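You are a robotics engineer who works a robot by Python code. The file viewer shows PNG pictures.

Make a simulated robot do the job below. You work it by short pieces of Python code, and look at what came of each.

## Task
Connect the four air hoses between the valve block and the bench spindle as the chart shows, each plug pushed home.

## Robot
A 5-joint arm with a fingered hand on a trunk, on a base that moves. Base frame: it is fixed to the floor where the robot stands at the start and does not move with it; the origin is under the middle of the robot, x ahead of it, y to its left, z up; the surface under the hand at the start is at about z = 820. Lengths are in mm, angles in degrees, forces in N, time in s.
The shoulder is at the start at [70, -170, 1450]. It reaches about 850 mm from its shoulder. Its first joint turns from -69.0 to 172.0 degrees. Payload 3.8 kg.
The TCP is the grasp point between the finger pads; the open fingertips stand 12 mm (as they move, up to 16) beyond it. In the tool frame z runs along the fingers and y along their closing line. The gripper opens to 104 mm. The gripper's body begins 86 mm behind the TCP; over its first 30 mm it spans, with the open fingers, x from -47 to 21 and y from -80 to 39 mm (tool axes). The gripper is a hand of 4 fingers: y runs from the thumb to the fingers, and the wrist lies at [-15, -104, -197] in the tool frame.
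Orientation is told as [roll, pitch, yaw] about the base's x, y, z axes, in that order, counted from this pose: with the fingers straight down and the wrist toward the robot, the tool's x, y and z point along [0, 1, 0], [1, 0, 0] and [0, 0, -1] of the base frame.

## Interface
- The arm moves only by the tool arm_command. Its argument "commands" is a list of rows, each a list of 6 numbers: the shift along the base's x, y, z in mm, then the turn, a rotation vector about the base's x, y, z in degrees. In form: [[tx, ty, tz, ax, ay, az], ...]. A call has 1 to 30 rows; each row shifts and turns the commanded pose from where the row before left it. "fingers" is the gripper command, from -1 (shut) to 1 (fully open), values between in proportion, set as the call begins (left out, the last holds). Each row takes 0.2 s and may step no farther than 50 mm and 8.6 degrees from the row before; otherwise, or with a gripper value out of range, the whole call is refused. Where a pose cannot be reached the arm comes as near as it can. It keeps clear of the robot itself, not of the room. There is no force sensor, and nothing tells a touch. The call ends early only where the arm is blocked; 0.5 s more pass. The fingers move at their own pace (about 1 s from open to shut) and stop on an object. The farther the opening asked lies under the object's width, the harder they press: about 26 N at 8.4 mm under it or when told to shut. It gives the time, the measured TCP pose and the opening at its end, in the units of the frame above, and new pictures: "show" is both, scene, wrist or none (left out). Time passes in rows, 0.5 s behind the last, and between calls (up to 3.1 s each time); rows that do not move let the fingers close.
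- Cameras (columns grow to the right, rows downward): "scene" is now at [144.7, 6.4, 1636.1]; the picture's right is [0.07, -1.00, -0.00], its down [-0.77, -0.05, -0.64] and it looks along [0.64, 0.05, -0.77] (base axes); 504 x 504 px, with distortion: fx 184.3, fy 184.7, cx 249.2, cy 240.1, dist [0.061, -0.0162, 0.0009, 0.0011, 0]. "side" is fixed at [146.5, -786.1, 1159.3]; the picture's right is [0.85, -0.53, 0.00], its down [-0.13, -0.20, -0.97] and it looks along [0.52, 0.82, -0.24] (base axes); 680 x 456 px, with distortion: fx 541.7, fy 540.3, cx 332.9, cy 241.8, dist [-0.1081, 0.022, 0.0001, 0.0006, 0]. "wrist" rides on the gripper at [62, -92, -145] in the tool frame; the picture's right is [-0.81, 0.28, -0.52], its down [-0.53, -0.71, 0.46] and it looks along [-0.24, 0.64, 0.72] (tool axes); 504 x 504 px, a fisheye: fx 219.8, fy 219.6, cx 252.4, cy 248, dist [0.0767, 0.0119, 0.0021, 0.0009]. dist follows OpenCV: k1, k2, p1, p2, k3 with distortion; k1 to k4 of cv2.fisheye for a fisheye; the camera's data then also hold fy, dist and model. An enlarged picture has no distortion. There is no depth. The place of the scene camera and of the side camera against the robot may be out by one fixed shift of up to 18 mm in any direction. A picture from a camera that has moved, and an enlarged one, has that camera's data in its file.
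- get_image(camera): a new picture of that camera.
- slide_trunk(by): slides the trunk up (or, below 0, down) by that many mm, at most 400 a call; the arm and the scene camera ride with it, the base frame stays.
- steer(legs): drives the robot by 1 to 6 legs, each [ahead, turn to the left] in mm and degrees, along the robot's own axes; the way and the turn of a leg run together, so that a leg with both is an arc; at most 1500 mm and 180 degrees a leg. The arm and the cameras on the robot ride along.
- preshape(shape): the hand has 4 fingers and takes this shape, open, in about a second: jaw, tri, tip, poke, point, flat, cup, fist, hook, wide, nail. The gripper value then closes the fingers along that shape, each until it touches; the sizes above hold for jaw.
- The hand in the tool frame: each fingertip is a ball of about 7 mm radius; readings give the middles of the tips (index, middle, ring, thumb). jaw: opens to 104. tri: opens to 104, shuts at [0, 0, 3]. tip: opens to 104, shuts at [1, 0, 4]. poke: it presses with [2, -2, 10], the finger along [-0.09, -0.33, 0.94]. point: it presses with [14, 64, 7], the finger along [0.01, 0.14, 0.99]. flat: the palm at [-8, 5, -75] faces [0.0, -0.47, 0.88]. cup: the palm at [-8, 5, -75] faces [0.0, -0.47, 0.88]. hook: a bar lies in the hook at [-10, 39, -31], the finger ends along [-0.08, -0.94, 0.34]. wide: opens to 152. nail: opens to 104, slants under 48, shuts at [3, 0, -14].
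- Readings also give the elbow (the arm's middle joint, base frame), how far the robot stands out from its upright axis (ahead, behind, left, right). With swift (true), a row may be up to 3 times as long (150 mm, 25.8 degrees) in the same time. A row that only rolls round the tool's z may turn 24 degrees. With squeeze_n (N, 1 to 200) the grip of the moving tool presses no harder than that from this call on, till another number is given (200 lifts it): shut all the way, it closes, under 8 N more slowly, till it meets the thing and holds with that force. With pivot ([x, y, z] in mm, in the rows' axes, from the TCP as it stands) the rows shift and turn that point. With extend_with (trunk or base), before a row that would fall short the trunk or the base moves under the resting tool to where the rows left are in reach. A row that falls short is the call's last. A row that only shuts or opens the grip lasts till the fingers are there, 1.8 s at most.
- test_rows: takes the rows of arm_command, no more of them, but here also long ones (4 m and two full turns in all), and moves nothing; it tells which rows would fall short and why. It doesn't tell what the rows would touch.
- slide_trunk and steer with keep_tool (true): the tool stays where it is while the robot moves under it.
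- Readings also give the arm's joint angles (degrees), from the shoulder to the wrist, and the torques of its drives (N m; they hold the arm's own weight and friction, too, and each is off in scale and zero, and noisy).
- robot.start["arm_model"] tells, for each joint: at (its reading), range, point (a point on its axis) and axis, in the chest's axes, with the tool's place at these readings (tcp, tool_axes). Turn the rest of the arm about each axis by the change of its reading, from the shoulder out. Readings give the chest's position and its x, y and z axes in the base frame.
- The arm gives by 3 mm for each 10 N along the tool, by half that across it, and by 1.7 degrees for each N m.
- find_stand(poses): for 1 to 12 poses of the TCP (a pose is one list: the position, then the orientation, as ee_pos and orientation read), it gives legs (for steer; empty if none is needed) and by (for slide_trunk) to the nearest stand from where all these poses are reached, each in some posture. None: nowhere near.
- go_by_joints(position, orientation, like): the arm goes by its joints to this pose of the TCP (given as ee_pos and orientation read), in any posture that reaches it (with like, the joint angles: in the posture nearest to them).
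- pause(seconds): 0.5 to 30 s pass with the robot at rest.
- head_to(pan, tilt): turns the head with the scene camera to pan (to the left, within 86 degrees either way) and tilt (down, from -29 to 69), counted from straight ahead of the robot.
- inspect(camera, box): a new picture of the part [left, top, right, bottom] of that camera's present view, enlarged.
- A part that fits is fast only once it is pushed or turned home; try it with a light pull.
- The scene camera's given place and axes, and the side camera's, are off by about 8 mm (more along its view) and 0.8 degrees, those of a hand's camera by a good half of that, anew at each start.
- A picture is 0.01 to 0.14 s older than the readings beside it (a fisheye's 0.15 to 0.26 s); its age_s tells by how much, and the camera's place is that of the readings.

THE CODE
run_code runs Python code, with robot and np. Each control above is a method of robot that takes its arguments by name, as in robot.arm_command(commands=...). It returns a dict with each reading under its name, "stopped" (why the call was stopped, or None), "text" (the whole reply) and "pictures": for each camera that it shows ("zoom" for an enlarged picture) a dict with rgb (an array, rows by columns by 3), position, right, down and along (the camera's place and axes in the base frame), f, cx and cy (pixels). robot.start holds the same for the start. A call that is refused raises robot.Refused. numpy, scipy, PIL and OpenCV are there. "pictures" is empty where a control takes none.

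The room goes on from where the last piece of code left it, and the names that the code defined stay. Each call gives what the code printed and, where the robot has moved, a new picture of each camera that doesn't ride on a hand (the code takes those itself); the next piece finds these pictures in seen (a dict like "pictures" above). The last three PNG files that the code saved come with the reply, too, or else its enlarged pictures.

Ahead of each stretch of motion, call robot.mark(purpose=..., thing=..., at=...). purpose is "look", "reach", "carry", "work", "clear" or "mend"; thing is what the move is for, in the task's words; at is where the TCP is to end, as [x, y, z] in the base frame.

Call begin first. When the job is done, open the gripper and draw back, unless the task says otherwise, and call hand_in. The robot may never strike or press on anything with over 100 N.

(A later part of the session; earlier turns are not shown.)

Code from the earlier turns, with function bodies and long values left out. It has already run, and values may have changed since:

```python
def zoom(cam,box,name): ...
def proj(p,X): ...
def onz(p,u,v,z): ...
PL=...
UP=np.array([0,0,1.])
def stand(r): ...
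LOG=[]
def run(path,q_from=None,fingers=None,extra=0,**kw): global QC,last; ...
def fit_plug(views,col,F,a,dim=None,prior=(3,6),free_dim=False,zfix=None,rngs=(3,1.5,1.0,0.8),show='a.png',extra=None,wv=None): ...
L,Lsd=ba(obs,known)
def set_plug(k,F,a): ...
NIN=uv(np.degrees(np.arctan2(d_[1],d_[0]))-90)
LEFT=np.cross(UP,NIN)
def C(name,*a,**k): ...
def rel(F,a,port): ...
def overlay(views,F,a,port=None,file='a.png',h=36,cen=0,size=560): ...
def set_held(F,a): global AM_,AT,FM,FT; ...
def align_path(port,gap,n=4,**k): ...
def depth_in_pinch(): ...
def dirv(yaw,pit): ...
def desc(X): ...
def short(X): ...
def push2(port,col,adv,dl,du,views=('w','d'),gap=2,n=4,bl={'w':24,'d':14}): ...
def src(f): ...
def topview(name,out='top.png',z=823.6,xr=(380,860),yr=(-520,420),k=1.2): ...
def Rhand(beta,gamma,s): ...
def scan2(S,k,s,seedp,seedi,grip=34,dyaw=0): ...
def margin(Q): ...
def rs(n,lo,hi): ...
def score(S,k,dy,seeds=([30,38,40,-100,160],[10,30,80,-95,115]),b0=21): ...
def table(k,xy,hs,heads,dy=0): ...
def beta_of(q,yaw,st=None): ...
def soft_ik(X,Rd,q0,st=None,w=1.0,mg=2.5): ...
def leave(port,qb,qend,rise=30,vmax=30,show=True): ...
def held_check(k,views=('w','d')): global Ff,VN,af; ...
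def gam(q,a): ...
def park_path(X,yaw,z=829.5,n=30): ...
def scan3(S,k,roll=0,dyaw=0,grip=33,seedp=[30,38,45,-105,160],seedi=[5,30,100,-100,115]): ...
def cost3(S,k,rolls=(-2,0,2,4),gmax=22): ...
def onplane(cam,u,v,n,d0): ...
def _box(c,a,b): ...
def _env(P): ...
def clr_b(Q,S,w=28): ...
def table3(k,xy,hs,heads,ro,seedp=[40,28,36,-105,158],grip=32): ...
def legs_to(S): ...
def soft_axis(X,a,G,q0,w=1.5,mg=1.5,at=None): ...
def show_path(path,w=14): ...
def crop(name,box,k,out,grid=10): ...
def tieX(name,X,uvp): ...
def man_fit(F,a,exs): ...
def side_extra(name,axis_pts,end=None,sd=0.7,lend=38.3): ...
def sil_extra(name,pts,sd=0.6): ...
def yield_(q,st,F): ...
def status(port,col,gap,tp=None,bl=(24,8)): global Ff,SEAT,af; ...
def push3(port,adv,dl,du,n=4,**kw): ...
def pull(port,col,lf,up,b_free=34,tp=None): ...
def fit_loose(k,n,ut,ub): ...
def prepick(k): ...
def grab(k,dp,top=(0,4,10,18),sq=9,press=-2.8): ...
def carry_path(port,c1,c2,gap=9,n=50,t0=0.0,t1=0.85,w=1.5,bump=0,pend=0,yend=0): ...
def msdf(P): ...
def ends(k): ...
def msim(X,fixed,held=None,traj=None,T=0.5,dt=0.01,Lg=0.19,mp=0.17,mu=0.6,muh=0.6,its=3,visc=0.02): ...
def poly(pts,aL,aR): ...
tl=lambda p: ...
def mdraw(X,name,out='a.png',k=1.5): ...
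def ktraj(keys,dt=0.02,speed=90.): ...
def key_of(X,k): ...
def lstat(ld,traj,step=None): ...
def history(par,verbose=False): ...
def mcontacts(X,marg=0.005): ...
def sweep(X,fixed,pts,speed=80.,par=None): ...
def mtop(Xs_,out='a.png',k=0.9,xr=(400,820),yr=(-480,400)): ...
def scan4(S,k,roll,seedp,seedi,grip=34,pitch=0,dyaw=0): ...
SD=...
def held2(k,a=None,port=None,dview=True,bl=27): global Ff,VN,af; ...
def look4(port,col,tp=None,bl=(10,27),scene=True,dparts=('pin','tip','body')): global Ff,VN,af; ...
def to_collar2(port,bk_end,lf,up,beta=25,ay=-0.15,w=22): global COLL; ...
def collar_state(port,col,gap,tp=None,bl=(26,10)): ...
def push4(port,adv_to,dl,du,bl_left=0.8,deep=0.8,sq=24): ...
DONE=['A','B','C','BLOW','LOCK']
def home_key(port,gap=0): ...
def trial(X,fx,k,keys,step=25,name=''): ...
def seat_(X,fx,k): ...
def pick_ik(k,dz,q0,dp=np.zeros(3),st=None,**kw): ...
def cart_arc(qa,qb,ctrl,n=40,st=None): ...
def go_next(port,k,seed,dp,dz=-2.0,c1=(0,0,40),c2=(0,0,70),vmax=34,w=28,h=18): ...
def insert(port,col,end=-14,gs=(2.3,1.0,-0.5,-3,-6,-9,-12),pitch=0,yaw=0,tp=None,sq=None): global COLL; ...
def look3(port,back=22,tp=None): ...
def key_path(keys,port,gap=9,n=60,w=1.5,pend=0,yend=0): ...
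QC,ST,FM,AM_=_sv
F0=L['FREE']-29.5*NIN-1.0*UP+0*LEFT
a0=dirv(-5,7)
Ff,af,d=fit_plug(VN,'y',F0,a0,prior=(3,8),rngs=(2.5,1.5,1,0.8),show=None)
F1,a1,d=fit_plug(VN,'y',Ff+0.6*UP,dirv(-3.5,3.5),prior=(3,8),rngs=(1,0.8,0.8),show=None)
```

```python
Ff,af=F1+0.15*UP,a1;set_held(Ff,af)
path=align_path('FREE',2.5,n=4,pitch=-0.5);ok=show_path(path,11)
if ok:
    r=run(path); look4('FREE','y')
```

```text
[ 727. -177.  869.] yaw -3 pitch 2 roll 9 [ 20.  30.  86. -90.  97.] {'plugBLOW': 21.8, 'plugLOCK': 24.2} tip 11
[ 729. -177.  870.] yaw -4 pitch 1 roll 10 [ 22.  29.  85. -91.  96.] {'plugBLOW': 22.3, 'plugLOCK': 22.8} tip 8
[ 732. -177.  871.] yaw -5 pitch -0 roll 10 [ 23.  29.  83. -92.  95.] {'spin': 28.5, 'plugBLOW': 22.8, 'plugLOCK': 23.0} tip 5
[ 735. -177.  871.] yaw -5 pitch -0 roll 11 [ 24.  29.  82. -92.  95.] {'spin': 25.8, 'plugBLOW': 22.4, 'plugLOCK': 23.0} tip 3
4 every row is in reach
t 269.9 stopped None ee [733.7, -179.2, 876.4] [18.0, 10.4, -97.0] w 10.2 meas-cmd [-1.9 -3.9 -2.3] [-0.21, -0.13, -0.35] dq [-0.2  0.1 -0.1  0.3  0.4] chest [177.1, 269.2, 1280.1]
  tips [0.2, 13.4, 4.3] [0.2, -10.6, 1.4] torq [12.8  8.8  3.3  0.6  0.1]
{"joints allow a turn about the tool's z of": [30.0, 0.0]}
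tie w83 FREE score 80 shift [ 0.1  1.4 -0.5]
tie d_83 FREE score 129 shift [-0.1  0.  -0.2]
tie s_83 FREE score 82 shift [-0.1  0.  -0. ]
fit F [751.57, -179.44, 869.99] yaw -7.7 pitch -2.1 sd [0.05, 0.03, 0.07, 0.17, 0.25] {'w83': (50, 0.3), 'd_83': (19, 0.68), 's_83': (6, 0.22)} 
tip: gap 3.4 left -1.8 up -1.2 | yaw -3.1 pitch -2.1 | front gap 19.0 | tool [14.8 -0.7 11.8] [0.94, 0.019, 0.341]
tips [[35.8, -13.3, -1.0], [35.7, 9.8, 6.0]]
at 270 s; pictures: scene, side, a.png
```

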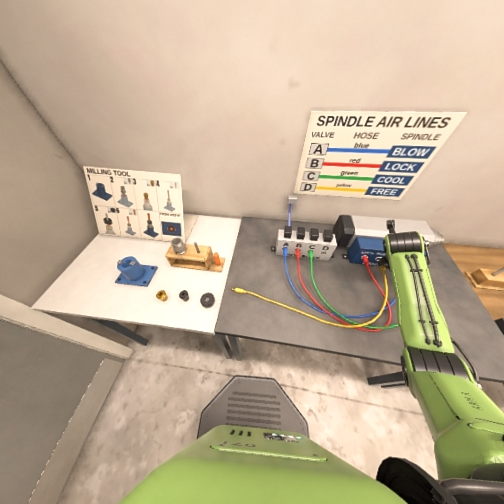

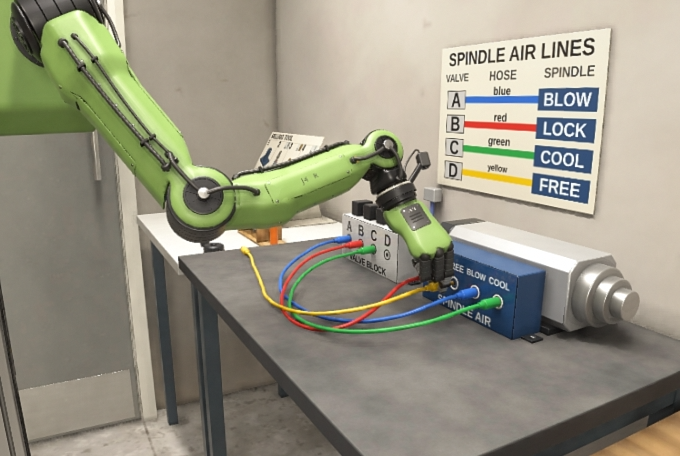

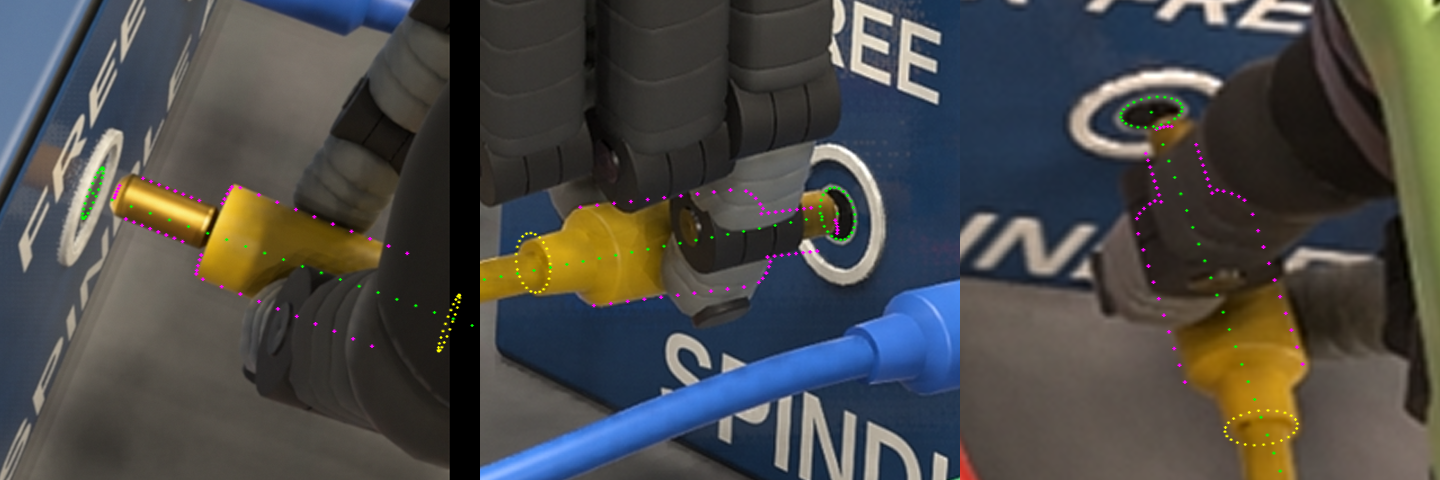

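```python
F1,a1,d=fit_plug(VN,'y',Ff+1.0*UP+0.8*LEFT,dirv(-5.5,1.0),prior=(3,8),rngs=(1,0.8,0.8),show=None);overlay(['w83','d_83'],F1,a1,'FREE',size=800,cen=-6);rel(F1,a1,'FREE')
```

```text
fit F [751.72, -179.02, 871.28] yaw -6.4 pitch 1.3 sd [0.03, 0.03, 0.06, 0.16, 0.19] {'w83': (50, 0.4), 'd_83': (19, 0.26), 's_83': (6, 0.32)} 
tip: gap 3.2 left -1.1 up 1.0 | yaw -1.8 pitch 1.3 | front gap 18.9 | tool [15.3 -1.4 10.7] [0.957, -0.014, 0.29]
at 270 s; pictures: a.png
```

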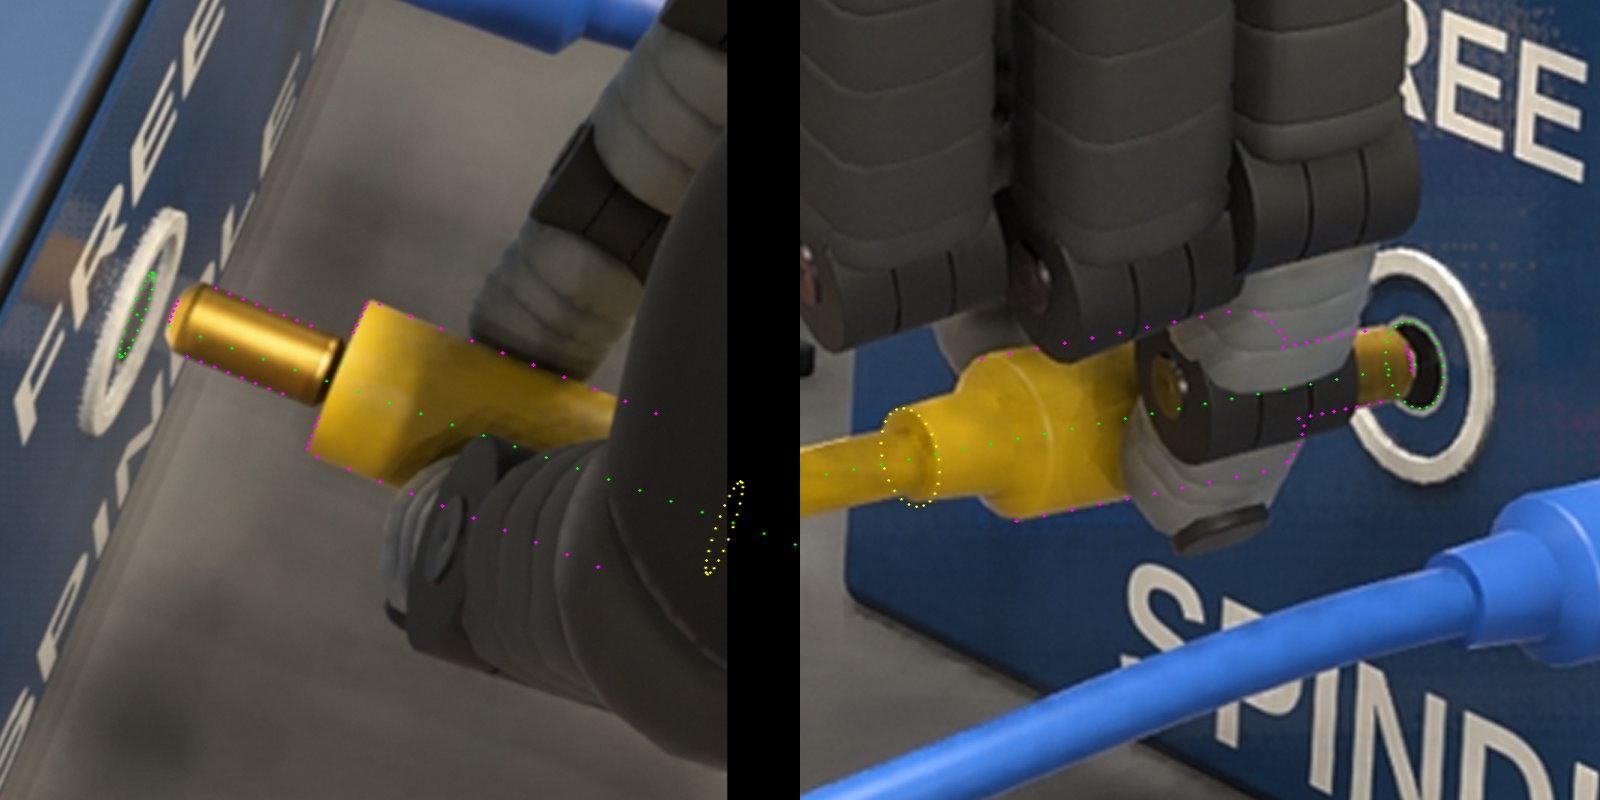

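```python
Ff,af=F1,a1
n=insert('FREE','y',end=-13.5,pitch=-0.3)
```

```text
{'spin': (9.4, 7, 0), 'table': (45.8, 4, 1), 'plugBLOW': (20.4, 5, 3), 'plugLOCK': (19.9, 1, 0), 'plugCOOL': (59.3, 7, 12)}
t 272.1 stopped None ee [749.6, -179.1, 878.6] [15.8, 11.5, -95.3] w 8.8 meas-cmd [-2.8 -2.3 -0.8] [0.04, 0.41, -0.08] dq [-0.1  0.1 -0.2 -0.1 -0.2] chest [176.3, 269.6, 1279.1]
  tips [0.4, 12.8, 4.4] [-1.7, -10.4, 2.4] torq [16.2  7.   5.1  2.   0.3]
{"joints allow a turn about the tool's z of": [0.0, 0.0]}
tie w84 FREE score 49 shift [-0.7  2.  -0.7]
fit F [764.18, -179.57, 870.27] yaw -3.9 pitch -1.7 sd [0.05, 0.06, 0.13, 0.36, 0.42] {'w84': (28, 0.45), 'd_84': (13, 0.48)} 
tip: gap -9.2 left 0.1 up -0.8 | yaw 0.6 pitch -1.7 | front gap 6.4 | tool [11.7  0.8 12. ] [0.953, -0.017, 0.304]
tips [[20.4, -10.6, 0.7], [22.7, 11.9, 6.7]] mid [21.5  0.6  3.7] collar [42.4 -0.5  0.7] cmd [17.   2.9  5.5] force [6.3 2.7 1.3]
at 272 s; pictures: scene, side, a.png
```

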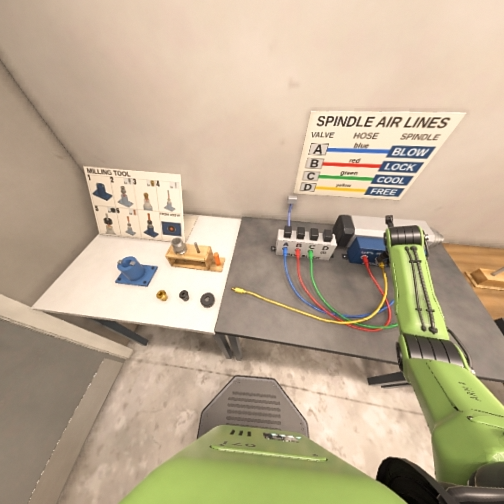

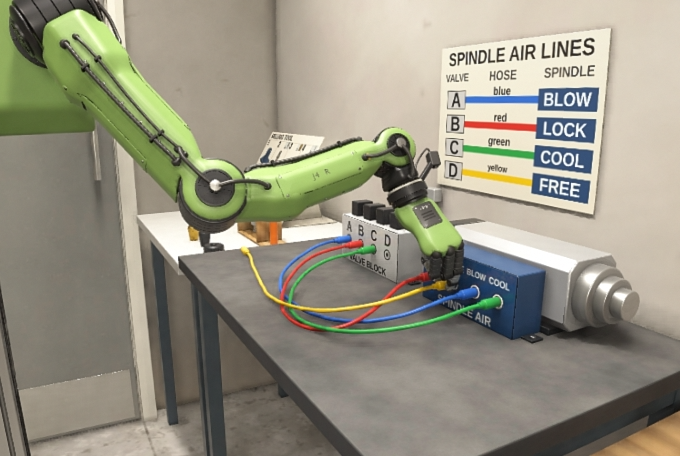

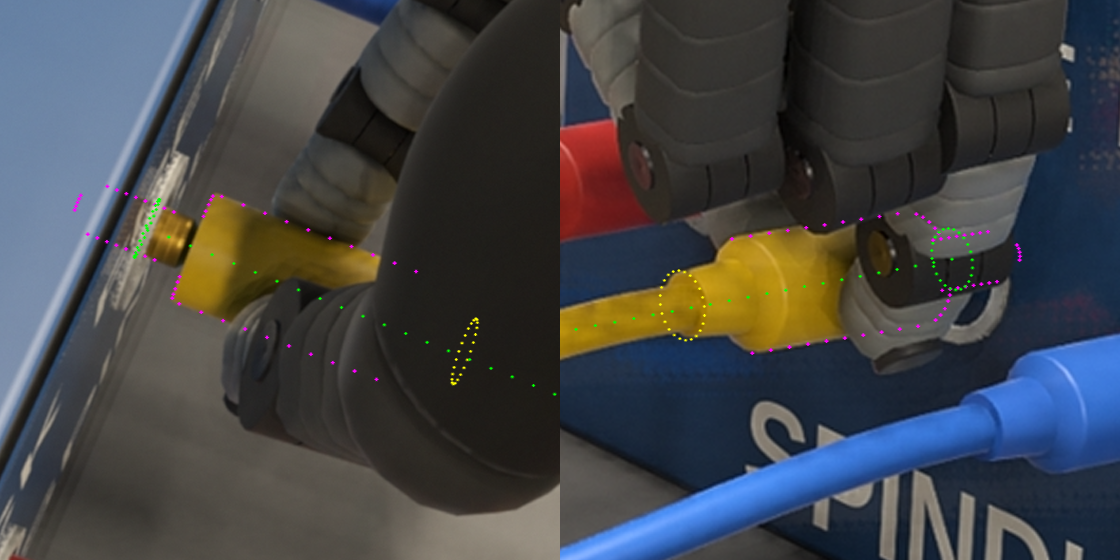

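```python
to_collar2('FREE',41.0,1.0,-0.5); collar_state('FREE','y',6.2,bl=(26,7))
```

```text
{'spin': (12.4, 0, 0), 'table': (39.0, 4, 1), 'plugBLOW': (14.3, 1, 3), 'plugLOCK': (15.4, 1, 0), 'plugCOOL': (59.2, 1, 12)} [ 20.4  29.3  85.4 -91.2 106.3]
t 273.5 stopped None ee [726.7, -179.4, 871.3] [23.1, 12.3, -103.6] w 20.9 meas-cmd [-1.1 -2.9 -1.9] [-0.25, 0.02, -0.18] dq [-0.2  0.2 -0.1  0.2  0.1] chest [178.0, 270.2, 1279.9]
  tips [1.1, 18.7, 4.2] [0.2, -19.0, 3.0] torq [11.3  9.9  3.6  0.4  0.1]
{"joints allow a turn about the tool's z of": [0.0, -20.0]}
tie w85 FREE score 99 shift [ 0.9  1.7 -0.4]
fit F [765.39, -179.58, 870.08] yaw -4.5 pitch 2.7 sd [0.05, 0.06, 0.06, 0.25, 0.47] {'w85': (30, 0.67), 'd_85': (27, 0.54)} 
tip: gap -10.4 left 0.0 up 0.2 | yaw 0.1 pitch 2.7 | front gap 5.2 | tool [33.4 -8.5 17.6] [0.912, -0.165, 0.376]
tips [[43.2, -18.9, -7.0], [38.7, 17.5, 1.8]] mid [40.9 -0.7 -2.6] collar [41.2 -0.1 -2.2] cmd [41.   1.  -0.5] force [0. 0. 0.]
deeper by 0.3, toward index by 0.6 [ 0.1 -1. ]
at 273 s; pictures: scene, side, a.png
```

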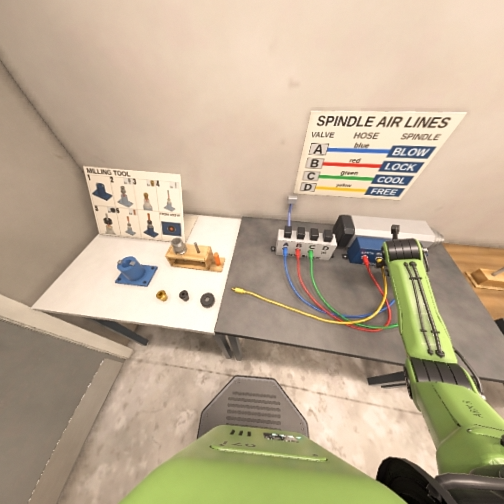

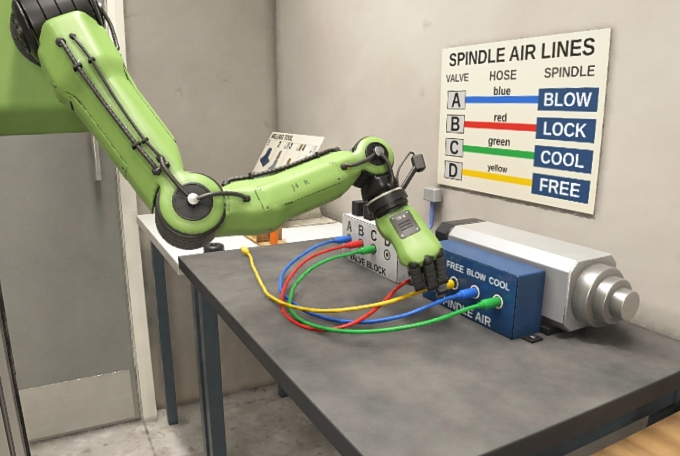

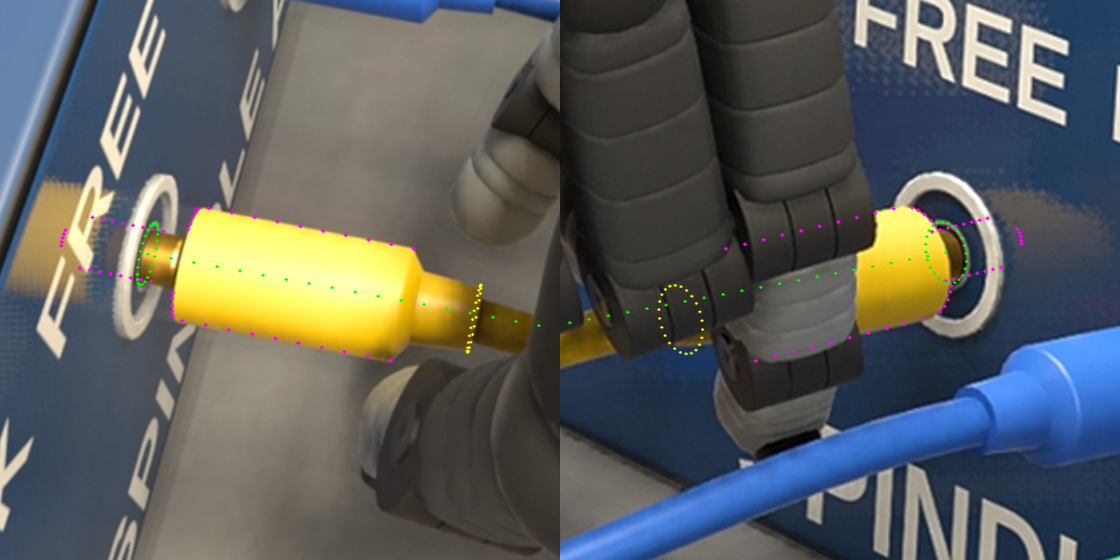

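```python
print(yield_(QC,ST,15*NIN)[1])
r=push4('FREE',24.0,1.2,1.6); print(r['stopped']); n=status('FREE','y',1); n=status('FREE','y',1)
```

```text
[-7.7 -0.9 -4.1]
base [40.9  2.3 -0.9  0.1]
t 275.6 stopped None ee [736.3, -179.1, 872.4] [21.6, 13.6, -104.1] w 1.1 meas-cmd [-8.6 -3.8 -4.2] [0.08, 1.24, -0.33] dq [-0.4  0.1 -0.2 -0.7 -0.1] chest [174.4, 269.9, 1279.6]
  tips [1.0, 8.4, 4.7] [-3.9, -6.6, 2.3] torq [18.6  6.7  7.4  3.8  0.4]
{"joints allow a turn about the tool's z of": [10.0, -20.0]}
None
tie w86 FREE score 58 shift [-1.   0.6 -0.3]
fit F [768.94, -179.76, 870.49] yaw -3.6 pitch 1.4 sd [0.08, 0.06, 0.09, 0.36, 0.99] {'w86': (30, 0.68), 'd_86': (20, 0.61)} 
tip: gap -14.0 left 0.4 up 0.3 | yaw 1.0 pitch 1.4 | front gap 1.6 | tool [28.3 -6.7 15. ] [0.907, -0.183, 0.38]
tips [[33.9, -8.9, -4.4], [36.8, 6.2, -0.4]] mid [35.3 -1.4 -2.4] collar [37.6 -0.5 -1. ] cmd [24.1  3.6  2.9] force [14.8  5.4  1.8]
tie w87 FREE score 60 shift [-1.   0.6 -0.3]
fit F [768.96, -179.75, 870.5] yaw -3.6 pitch 1.5 sd [0.08, 0.06, 0.09, 0.36, 0.99] {'w87': (30, 0.7), 'd_87': (20, 0.55)} 
tip: gap -14.0 left 0.4 up 0.3 | yaw 1.0 pitch 1.5 | front gap 1.6 | tool [28.3 -6.7 15. ] [0.907, -0.183, 0.378]
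tips [[33.8, -8.9, -4.4], [36.8, 6.2, -0.4]] mid [35.3 -1.3 -2.4] collar [37.6 -0.5 -1. ] cmd [24.1  3.6  2.9] force [14.8  5.4  1.8]
at 276 s; pictures: scene, side, a.png
```

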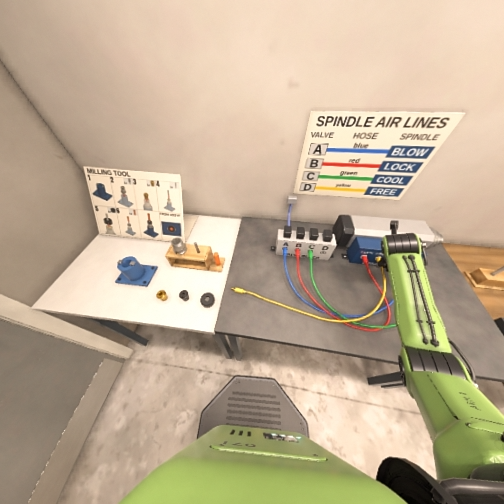

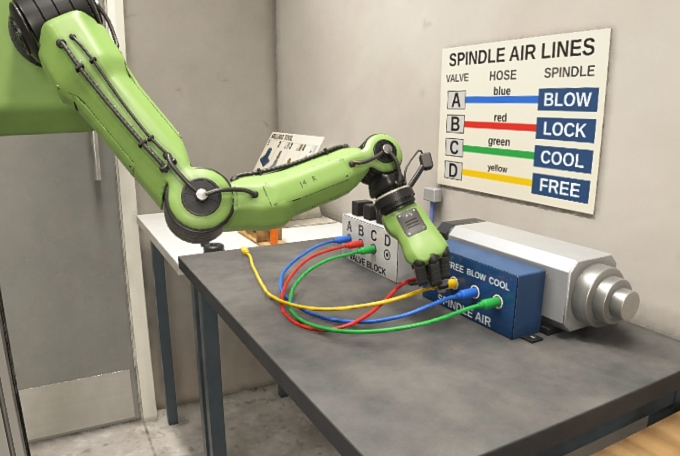

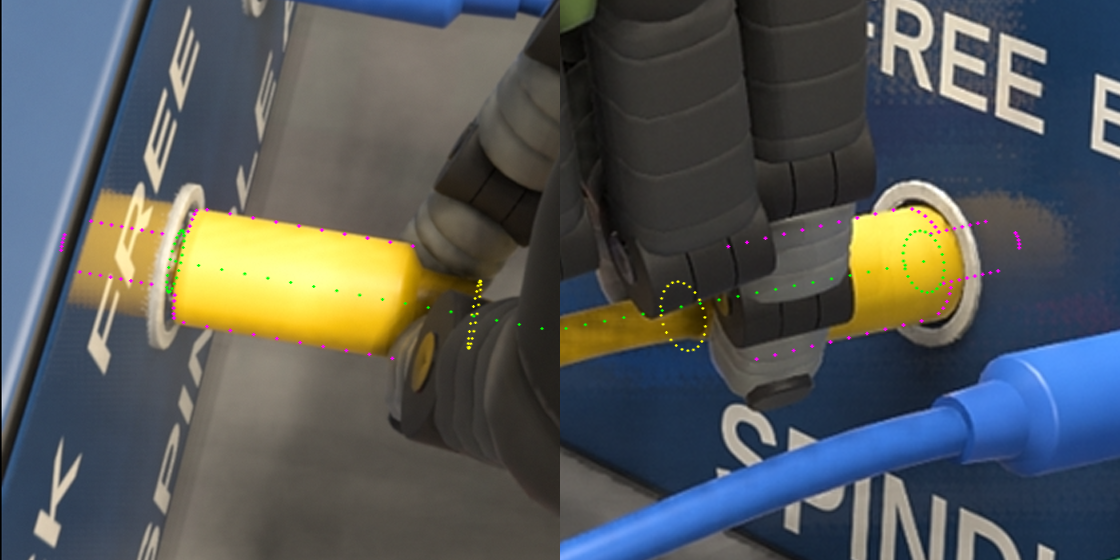

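```python
r=push3('FREE',3.5,-1.2,0.3,n=3); print(r['stopped']); n=status('FREE','y',0.3)
```

```text
t 276.4 stopped None ee [736.6, -179.5, 872.5] [21.6, 13.7, -104.2] w 1.1 meas-cmd [-11.7  -2.7  -4.4] [0.03, 1.23, -0.43] dq [-0.8  0.2  0.3 -1.1 -0. ] chest [173.3, 270.4, 1279.4]
  tips [1.0, 8.4, 4.7] [-3.8, -7.4, 2.3] torq [21.3  7.8  7.4  4.7  0.6]
{"joints allow a turn about the tool's z of": [10.0, -20.0]}
None
tie w88 FREE score 64 shift [-0.7  2.3 -0.8]
fit F [770.14, -179.78, 870.73] yaw -3.4 pitch 4.7 sd [0.07, 0.06, 0.09, 0.33, 0.88] {'w88': (30, 0.64), 'd_88': (21, 0.66)} 
tip: gap -15.2 left 0.5 up 1.4 | yaw 1.2 pitch 4.7 | front gap 0.4 | tool [29.  -7.3 15.3] [0.923, -0.201, 0.328]
tips [[33.4, -7.6, -4.8], [36.1, 8.4, -0.6]] mid [34.8  0.4 -2.7] collar [36.3 -0.6 -2.8] cmd [20.6  2.4  3.2] force [19.5  3.2  1.3]
at 276 s; pictures: scene, side, a.png
```

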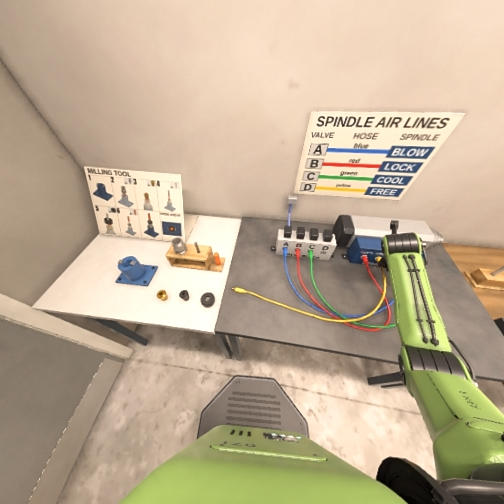

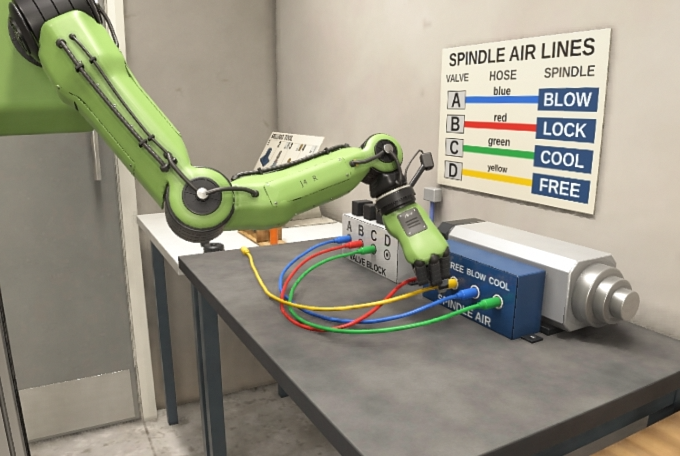

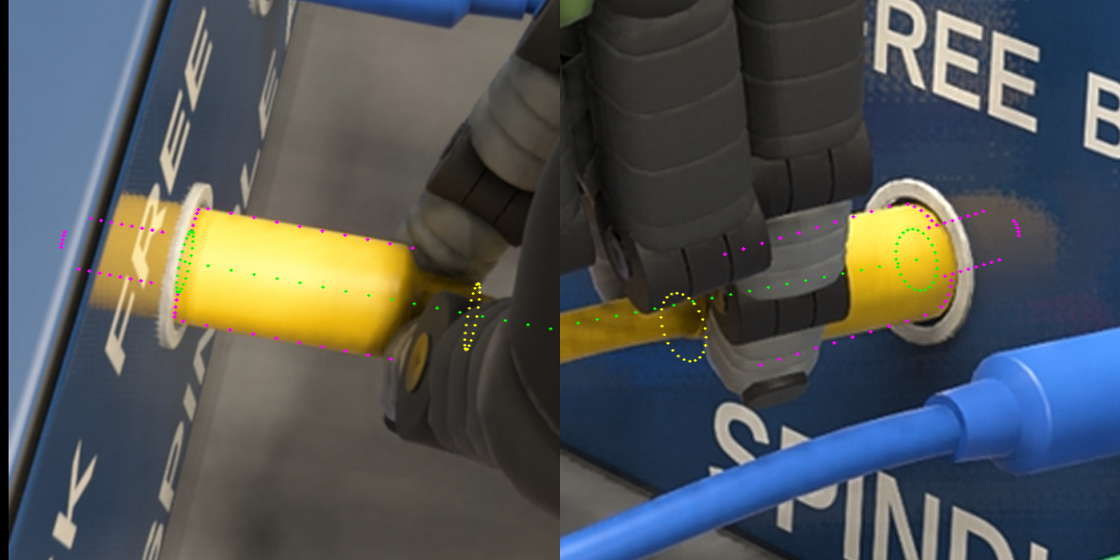

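```python
n=pull('FREE','y',1.5,0.3,b_free=33.8)
```

```text
t 277.6 stopped None ee [732.8, -178.6, 871.7] [23.3, 12.7, -103.5] w 0.3 meas-cmd [ 3.7 -2.5 -0.5] [-0.06, -0.25, -0.13] dq [ 0.2  0.1 -0.4  0.5  0.1] chest [178.6, 270.3, 1279.8]
  tips [1.6, 7.2, 4.3] [-1.0, -10.9, 3.2] torq [ 7.7  9.8  1.5 -1.4 -0.1]
{"joints allow a turn about the tool's z of": [0.0, -20.0]}
tie w89 FREE score 82 shift [ 0.5  1.6 -0.5]
fit F [770.53, -179.67, 870.59] yaw -3.0 pitch 5.6 sd [0.07, 0.05, 0.09, 0.34, 0.85] {'w89': (30, 0.36), 'd_89': (22, 0.88)} 
tip: gap -15.5 left 0.7 up 1.5 | yaw 1.5 pitch 5.6 | front gap 0.1 | tool [32.8 -7.3 17.2] [0.921, -0.198, 0.335]
tips [[35.3, -6.7, -4.2], [35.3, 11.2, -0.2]] mid [35.3  2.2 -2.2] collar [35.9 -0.7 -3.5] cmd [39.8  1.5 -1.5] force [-8.  0. -2.]
at 278 s; pictures: scene, side, a.png
```

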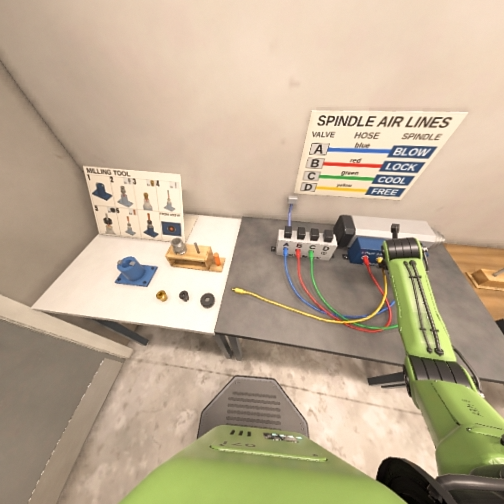

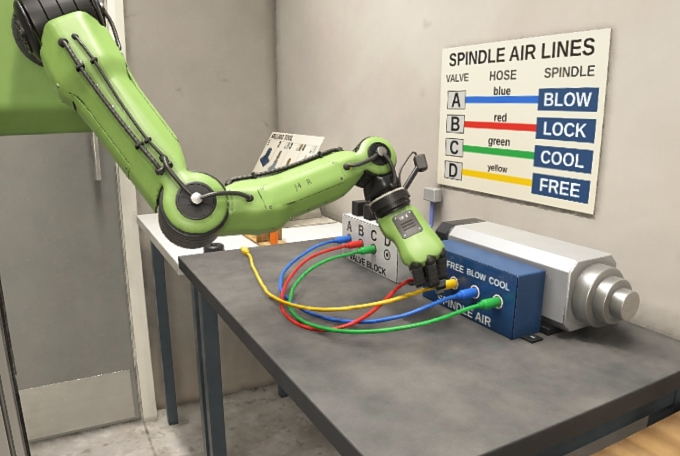

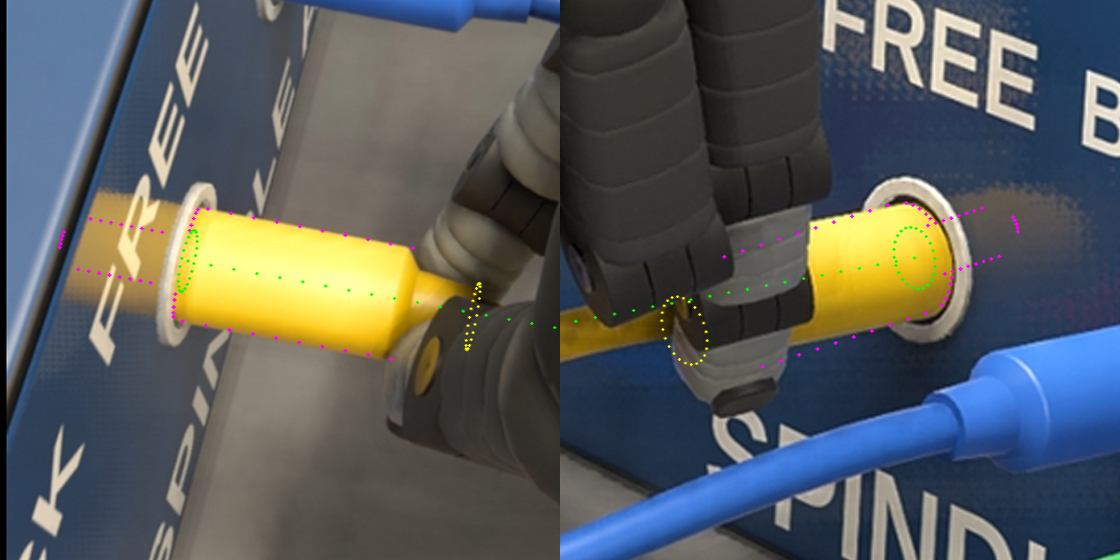

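```python
DONE.append('FREE')
z=zoom('scene',[210,260,294,324],'s_yl')
z=zoom('side',[215,225,328,301],'d_yl')
z=zoom('scene',[215,215,445,365],'s_ov10')
print(PL['yL'],SD['yL'])
```

```text
s_yl 6.03 times; it has an f, cx and cy of its own 1110.9 235.5 -56.6 (504, 504, 3)
d_yl 5.94 times; it has an f, cx and cy of its own 3216.9 707.2 100.3 (455, 680, 3)
s_ov10 2.28 times; it has an f, cx and cy of its own 420.7 77.9 141.8 (504, 504, 3)
(array([633.2, 370.8, 828. ]), 83.8340147651602) ([-10, 20, 90, -60, 60], [-5, 35, 100, -100, 130], 0)
at 278 s; pictures: s_yl.png, d_yl.png, s_ov10.png
```

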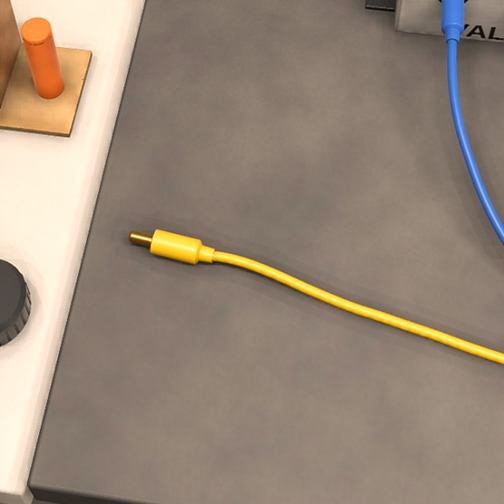

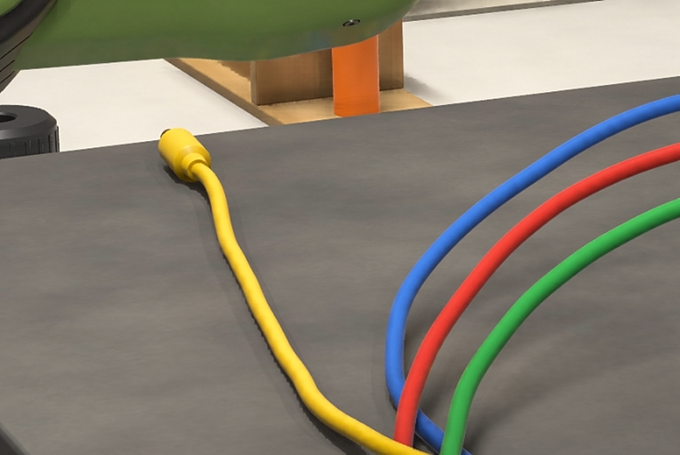

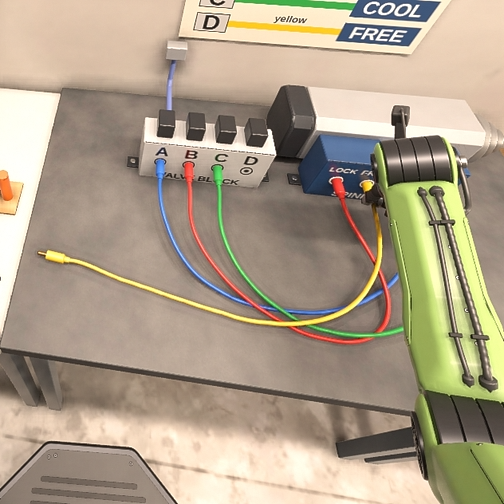

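```python
t=onz(C('s_yl'),130,237,828.4);b=onz(C('s_yl'),213,255,828.4);a=(t-b)/np.linalg.norm(t-b);print(t,b)
F,a,d=fit_plug({'s_yl':dict(body_len=27,part=('pin','tip','body','front'))},'y',t-15*a,a,prior=(4,8),zfix=828.4,show=None)
FyL,ayL=F,a
overlay(['s_yl','d_yl'],F,a,None,cen=-10)
print({k:proj(C('s_ov10'),L[k]).round(1).tolist() for k in ('D','A')})
```

```text
[632.3 367.6 828.4] [623.6 315.7 828.4]
fit F [630.56, 353.37, 828.4] yaw 78.8 pitch -0.0 sd [0.1, 0.15, 0.05, 0.46, 0.11] {'s_yl': (34, 0.15)} 
{'D': [[245.6, 170.3]], 'A': [[159.4, 161.4]]}
at 278 s; pictures: a.png
```

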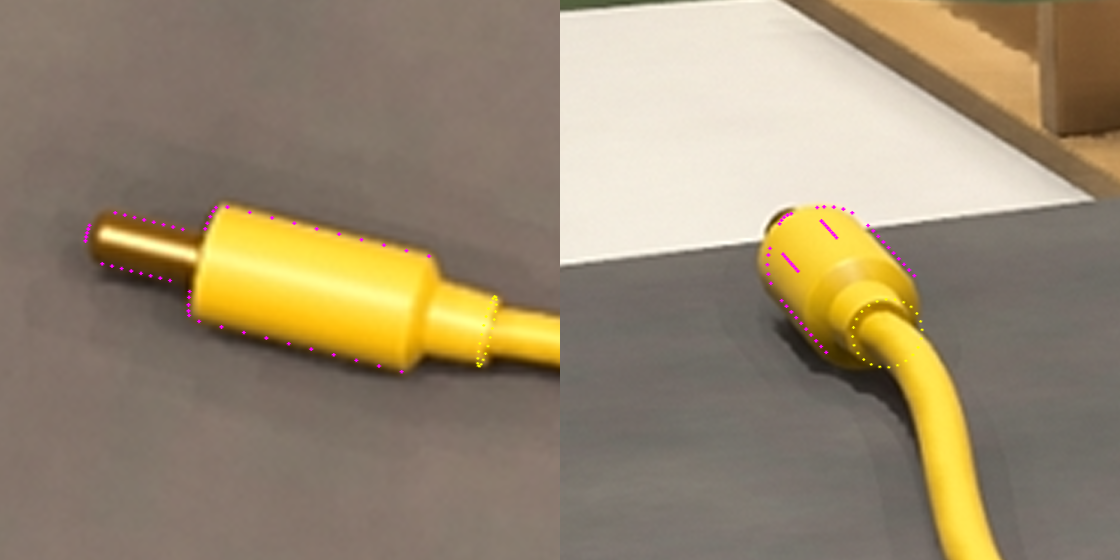

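```python
set_plug('yL',FyL,ayL)
hs=np.arange(1280,1441,20);ths=np.arange(0,41,4)
S=np.array([[ST[0],ST[1],t,h] for t in ths for h in hs],float)
for roll in (0,3):
    Q,beta,Q2,g,m=scan4(S,'yL',roll,np.array(SD['yL'][0],float),np.array(SD['yL'][1],float),grip=33)
    print('roll',roll,'   h:',hs.tolist())
    for i,t in enumerate(ths):
        print('%3d'%t,' | '.join('%4.0f %3.0f %3.0f'%(beta[j],g[j],m[j]) for j in range(i*len(hs),(i+1)*len(hs))))
```

```text
roll 0    h: [1280, 1300, 1320, 1340, 1360, 1380, 1400, 1420, 1440]
  0  nan  28   0 |  nan  29   0 |  nan  29   0 |  nan  29   0 |  nan  29   0 |  nan  30   0 |   28  31   1 |   27  31   2 |   27  32   3
  4  nan  25   0 |  nan  25   0 |  nan  26   0 |   30  28   1 |   29  28   2 |   29  28   3 |   28  29   4 |   28  29   5 |   27  29   6
  8   32  24   1 |   32  24   2 |   31  25   3 |   30  25   4 |   30  25   5 |   29  26   6 |   29  26   7 |   28  27   8 |   28  27   9
 12   32  20   6 |   32  21   7 |   31  21   8 |   31  22   8 |   30  23   9 |   30  23  10 |   29  24  11 |   29  24  11 |   29  25  12
 16   32  17   4 |   32  17   8 |   31  18  12 |   31  19  13 |   31  20  13 |   30  21  14 |   30  21  14 |   30  22  15 |   30  23  15
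 20   33  13   3 |   32  14   6 |   32  15  10 |   32  16  14 |   32  17  17 |   31  18  18 |   31  19  18 |   31  20  18 |   31  21  19
 24   33   9   1 |   33  10   5 |   33  12   9 |   33  13  13 |   33  14  17 |   33  16  22 |   33  17  22 |   33  19  22 |   33  20  22
 28   35   5  -0 |   35   7   4 |   35   9   8 |   35  11  12 |   35  13  16 |   35  14  21 |   35  16  26 |   36  18  26 |   36  19  26
 32   38   3  -1 |   39   5   3 |   39   8   8 |   39  10  12 |   40  13  15 |   40  15  14 |   40  17  14 |   40  19  14 |   40  21  14
 36  nan -10  -5 |  nan  -8   2 |   64 nan   0 |   56 nan   0 |   53 nan   0 |   51 nan   0 |   50 nan   0 |   49 nan   0 |   48 nan   0
 40  nan nan  -6 |  nan -14  -1 |  nan -12   3 |  nan -10   8 |  nan  -8 -22 |  101 nan  -8 |   90 nan   0 |   77 nan   0 |   69 nan   0
roll 3    h: [1280, 1300, 1320, 1340, 1360, 1380, 1400, 1420, 1440]
  0  nan  28   0 |  nan  29   0 |  nan  29   0 |  nan  29   0 |  nan  29   0 |   29  31   0 |   28  31   1 |   28  31   2 |   27  32   3
  4  nan  25   0 |  nan  25   0 |   31  28   0 |   30  28   1 |   30  28   2 |   29  29   3 |   29  29   4 |   28  29   5 |   28  29   6
  8   32  24   2 |   32  24   3 |   31  25   4 |   30  25   5 |   30  25   6 |   29  26   7 |   29  26   7 |   28  27   8 |   28  27   9
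 12   32  20   6 |   31  21   7 |   31  21   8 |   30  22   9 |   30  22  10 |   29  23  10 |   29  24  11 |   29  24  11 |   28  25  12
 16   32  16   4 |   31  17   8 |   31  18  12 |   30  19  13 |   30  19  13 |   30  20  14 |   29  21  14 |   29  22  15 |   29  23  15
 20   31  12   3 |   31  13   6 |   31  14  10 |   30  15  14 |   30  16  18 |   30  17  18 |   30  18  18 |   30  19  18 |   30  20  19
 24   31   8   1 |   31   9   4 |   31  11   8 |   31  12  12 |   31  13  16 |   31  15  21 |   31  16  22 |   31  17  22 |   31  18  22
 28   31   4  -1 |   32   5   3 |   32   7   7 |   32   9  11 |   32  10  15 |   32  12  20 |   32  14  24 |   33  15  26 |   33  17  26
 32   32  -1  -2 |   33   1   2 |   34   4   6 |   34   6  10 |   35   8  15 |   35  11  19 |   35  13  21 |   35  15  21 |   36  17  21
 36   36  -4  -5 |   38   0   2 |   40   4   6 |   41   7   9 |   41  11   7 |   41  13   6 |   41  16   6 |   41  19   6 |   41  21   6
 40  nan nan  -7 |  nan -14  -3 |  nan -12   0 |  nan -10   5 |  nan  -8  12 |  nan  -6  16 |   91 nan   0 |   66 nan   0 |   59 nan   0
at 278 s; pictures: none, as the robot has not moved
```

```python
for q,r_ in LOG:
    if r_['ee_pos'][2]<856: print(r_['time_s'],r_['ee_pos'],r_['orientation'],r_['width'],np.round(stand(r_),0).tolist())
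xs=[120,135,150,165,177];
for roll in (1.5,):
  for th in (20,24,28):
    S=np.array([[ST[0]-d*np.cos(np.radians(th0)),ST[1]-d*np.sin(np.radians(th0)),th,h] for th0 in (0,th) for d in (0,20,40,60) for h in (1320,1360)],float)
    Q,beta,Q2,g,m=scan4(S,'yL',roll,np.array(SD['yL'][0],float),np.array(SD['yL'][1],float),grip=33)
    for j in range(len(S)): print(S[j].round(0),'beta %.0f gam %.0f m %.0f'%(beta[j],g[j],m[j]),Q[j].round(0),Q2[j].round(0))
```

```text
13.0 [740.4, 297.6, 832.0] [13.3, 0.1, 0.3] 31.8 [116.0, 224.0, 30.0, 1451.0]
13.7 [740.5, 297.5, 832.1] [13.3, 0.1, 0.2] 18.4 [116.0, 224.0, 30.0, 1451.0]
35.9 [741.3, 294.3, 832.8] [11.5, -0.3, 2.2] 27.1 [115.0, 223.0, 30.0, 1451.0]
38.4 [739.4, 294.1, 832.8] [11.5, -0.3, 2.2] 4.7 [114.0, 223.0, 30.0, 1450.0]
39.8 [740.5, 290.8, 854.2] [11.0, 0.0, 2.0] 4.6 [117.0, 224.0, 30.0, 1450.0]
64.7 [693.6, 282.7, 831.6] [19.2, -0.1, -4.6] 29.3 [114.0, 223.0, 30.0, 1450.0]
91.9 [527.2, 329.0, 832.3] [31.1, -0.1, -3.0] 28.4 [116.0, 223.0, 30.0, 1450.0]
105.8 [712.5, 251.8, 832.7] [13.9, -0.1, -56.7] 29.6 [114.0, 224.0, 58.0, 1332.0]
130.9 [431.6, -369.1, 832.1] [22.6, 0.3, -175.5] 30.4 [114.0, 225.0, -3.0, 1331.0]
134.4 [431.0, -370.1, 844.4] [23.8, 0.0, -175.4] 9.0 [116.0, 225.0, -3.0, 1332.0]
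136.9 [503.3, -419.9, 833.5] [19.5, 8.8, -160.1] 8.9 [116.0, 224.0, -3.0, 1330.0]
147.2 [732.6, -386.5, 834.1] [10.7, 5.0, -179.6] 29.4 [282.0, 126.0, 0.0, 1298.0]
151.1 [733.7, -386.8, 845.1] [12.0, 4.8, -179.9] 11.2 [283.0, 124.0, 0.0, 1298.0]
172.0 [637.2, -404.2, 831.5] [20.2, 1.4, -161.9] 30.4 [283.0, 125.0, 0.0, 1336.0]
174.2 [637.4, -403.7, 850.9] [21.8, 1.2, -162.2] 9.5 [283.0, 124.0, 0.0, 1335.0]
200.6 [739.3, -148.6, 832.1] [14.5, 1.1, -65.1] 27.3 [177.0, 271.0, -0.0, 1280.0]
201.5 [742.1, -147.1, 832.9] [15.6, 1.2, -65.4] 27.4 [176.0, 271.0, -0.0, 1280.0]
204.6 [736.4, -145.2, 844.0] [13.1, 1.4, -65.3] 9.7 [176.0, 270.0, -0.0, 1278.0]
242.9 [501.4, -418.7, 831.5] [21.1, 0.3, -174.8] 29.6 [176.0, 272.0, -0.0, 1278.0]
245.2 [502.3, -417.8, 846.5] [21.1, -1.1, -174.9] 9.2 [178.0, 269.0, -0.0, 1279.0]
261.9 [553.6, -306.6, 832.8] [22.7, 2.1, -166.6] 28.8 [176.0, 271.0, -0.0, 1279.0]
264.1 [557.1, -305.8, 845.3] [23.4, 2.0, -166.7] 11.1 [177.0, 269.0, -0.0, 1280.0]
[ 176.  270.   20. 1320.] beta 31 gam 15 m 10 [-14.  -6. 112. -52.  38.] [  1.  32. 101. -92. 130.]
[ 176.  270.   20. 1360.] beta 31 gam 17 m 17 [-14.  -6. 104. -45.  39.] [  1.  30.  94. -84. 130.]
[ 156.  270.   20. 1320.] beta 31 gam 15 m 12 [-11.  -5. 110. -53.  39.] [  5.  31.  96. -91. 127.]
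[ 156.  270.   20. 1360.] beta 30 gam 17 m 19 [-11.  -4. 101. -46.  39.] [  5.  30.  90. -83. 128.]
[ 136.  270.   20. 1320.] beta 30 gam 15 m 15 [ -7.  -4. 107. -55.  40.] [  9.  31.  91. -90. 125.]
[ 136.  270.   20. 1360.] beta 30 gam 17 m 20 [ -7.  -3.  99. -47.  40.] [  9.  29.  85. -83. 125.]
[ 116.  270.   20. 1320.] beta 29 gam 15 m 18 [ -4.  -3. 104. -55.  40.] [ 14.  30.  86. -89. 122.]
[ 116.  270.   20. 1360.] beta 29 gam 17 m 21 [ -4.  -2.  96. -48.  40.] [ 13.  28.  79. -81. 123.]
[ 176.  270.   20. 1320.] beta 31 gam 15 m 10 [-14.  -6. 112. -52.  38.] [  1.  32. 101. -92. 130.]
[ 176.  270.   20. 1360.] beta 31 gam 17 m 17 [-14.  -6. 104. -45.  39.] [  1.  30.  94. -84. 130.]
[ 158.  263.   20. 1320.] beta 32 gam 16 m 13 [-11.  -6. 109. -53.  39.] [  5.  31.  97. -91. 128.]
[ 158.  263.   20. 1360.] beta 31 gam 18 m 18 [-11.  -5. 101. -45.  39.] [  4.  29.  91. -83. 129.]
[ 139.  257.   20. 1320.] beta 32 gam 17 m 16 [ -8.  -5. 106. -53.  39.] [  8.  30.  93. -89. 127.]
[ 139.  257.   20. 1360.] beta 31 gam 19 m 18 [ -7.  -5.  98. -45.  40.] [  8.  28.  87. -82. 127.]
[ 120.  250.   20. 1320.] beta 32 gam 18 m 17 [ -4.  -5. 103. -53.  40.] [ 12.  29.  89. -88. 126.]
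[ 120.  250.   20. 1360.] beta 31 gam 20 m 18 [ -4.  -5.  95. -45.  40.] [ 11.  27.  82. -80. 126.]
[ 176.  270.   24. 1320.] beta 32 gam 11 m 8 [-16.  -1. 114. -51.  46.] [ -3.  36. 102. -93. 135.]
[ 176.  270.   24. 1360.] beta 32 gam 14 m 17 [-16.  -1. 105. -43.  46.] [ -4.  34.  96. -85. 136.]
[ 156.  270.   24. 1320.] beta 31 gam 11 m 11 [-13.  -0. 111. -53.  46.] [  1.  36.  98. -92. 132.]
[ 156.  270.   24. 1360.] beta 31 gam 14 m 19 [-13.  -0. 103. -45.  46.] [  0.  33.  91. -84. 133.]
[ 136.  270.   24. 1320.] beta 30 gam 11 m 13 [ -9.   1. 109. -54.  46.] [  6.  35.  93. -91. 129.]
[ 136.  270.   24. 1360.] beta 30 gam 14 m 21 [ -9.   1. 101. -46.  46.] [  5.  33.  86. -84. 130.]
[ 116.  270.   24. 1320.] beta 29 gam 11 m 16 [ -6.   2. 106. -56.  46.] [ 10.  34.  87. -90. 125.]
[ 116.  270.   24. 1360.] beta 29 gam 14 m 24 [ -6.   2.  98. -48.  46.] [  9.  32.  81. -83. 127.]
[ 176.  270.   24. 1320.] beta 32 gam 11 m 8 [-16.  -1. 114. -51.  46.] [ -3.  36. 102. -93. 135.]
[ 176.  270.   24. 1360.] beta 32 gam 14 m 17 [-16.  -1. 105. -43.  46.] [ -4.  34.  96. -85. 136.]
[ 158.  262.   24. 1320.] beta 32 gam 13 m 11 [-13.  -1. 111. -52.  46.] [  1.  35.  99. -92. 133.]
[ 158.  262.   24. 1360.] beta 32 gam 15 m 19 [-13.  -1. 103. -44.  46.] [ -0.  33.  93. -84. 134.]
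[ 140.  254.   24. 1320.] beta 32 gam 14 m 14 [ -9.  -1. 108. -52.  46.] [  4.  34.  95. -91. 132.]
[ 140.  254.   24. 1360.] beta 32 gam 16 m 21 [ -9.  -1. 100. -44.  46.] [  3.  32.  89. -83. 133.]
[ 122.  246.   24. 1320.] beta 32 gam 15 m 15 [ -6.  -1. 105. -52.  46.] [  8.  32.  91. -89. 130.]
[ 122.  246.   24. 1360.] beta 32 gam 17 m 22 [ -6.  -1.  96. -44.  46.] [  7.  31.  85. -81. 131.]
[ 176.  270.   28. 1320.] beta 33 gam 8 m 7 [-19.   4. 115. -49.  54.] [ -8.  41. 104. -93. 142.]
[ 176.  270.   28. 1360.] beta 34 gam 11 m 16 [-18.   3. 106. -41.  54.] [ -9.  38.  97. -84. 143.]
[ 156.  270.   28. 1320.] beta 32 gam 7 m 9 [-15.   5. 113. -52.  54.] [ -4.  40.  99. -93. 137.]
[ 156.  270.   28. 1360.] beta 32 gam 11 m 18 [-15.   5. 104. -43.  54.] [ -4.  37.  93. -85. 139.]
[ 136.  270.   28. 1320.] beta 30 gam 7 m 12 [-12.   6. 110. -54.  54.] [  1.  39.  94. -93. 133.]
[ 136.  270.   28. 1360.] beta 31 gam 10 m 20 [-12.   5. 102. -45.  53.] [  0.  37.  88. -85. 135.]
[ 116.  270.   28. 1320.] beta 28 gam 7 m 14 [ -8.   7. 108. -56.  53.] [  6.  38.  88. -92. 129.]
[ 116.  270.   28. 1360.] beta 29 gam 10 m 22 [ -8.   6. 100. -47.  53.] [  5.  36.  82. -84. 131.]
[ 176.  270.   28. 1320.] beta 33 gam 8 m 7 [-19.   4. 115. -49.  54.] [ -8.  41. 104. -93. 142.]
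[ 176.  270.   28. 1360.] beta 34 gam 11 m 16 [-18.   3. 106. -41.  54.] [ -9.  38.  97. -84. 143.]
[ 159.  261.   28. 1320.] beta 33 gam 9 m 10 [-15.   4. 112. -50.  53.] [ -4.  39. 100. -92. 139.]
[ 159.  261.   28. 1360.] beta 34 gam 12 m 18 [-15.   3. 104. -42.  53.] [ -5.  37.  94. -84. 141.]
[ 141.  252.   28. 1320.] beta 33 gam 11 m 12 [-12.   3. 109. -51.  53.] [ -1.  38.  97. -92. 137.]
[ 141.  252.   28. 1360.] beta 33 gam 14 m 20 [-12.   3. 101. -42.  53.] [ -1.  35.  91. -83. 139.]
[ 124.  242.   28. 1320.] beta 33 gam 12 m 13 [ -8.   3. 106. -51.  53.] [  3.  36.  93. -91. 135.]
[ 124.  242.   28. 1360.] beta 33 gam 15 m 21 [ -8.   3.  98. -43.  53.] [  2.  34.  87. -82. 137.]
at 278 s; pictures: none, as the robot has not moved
```

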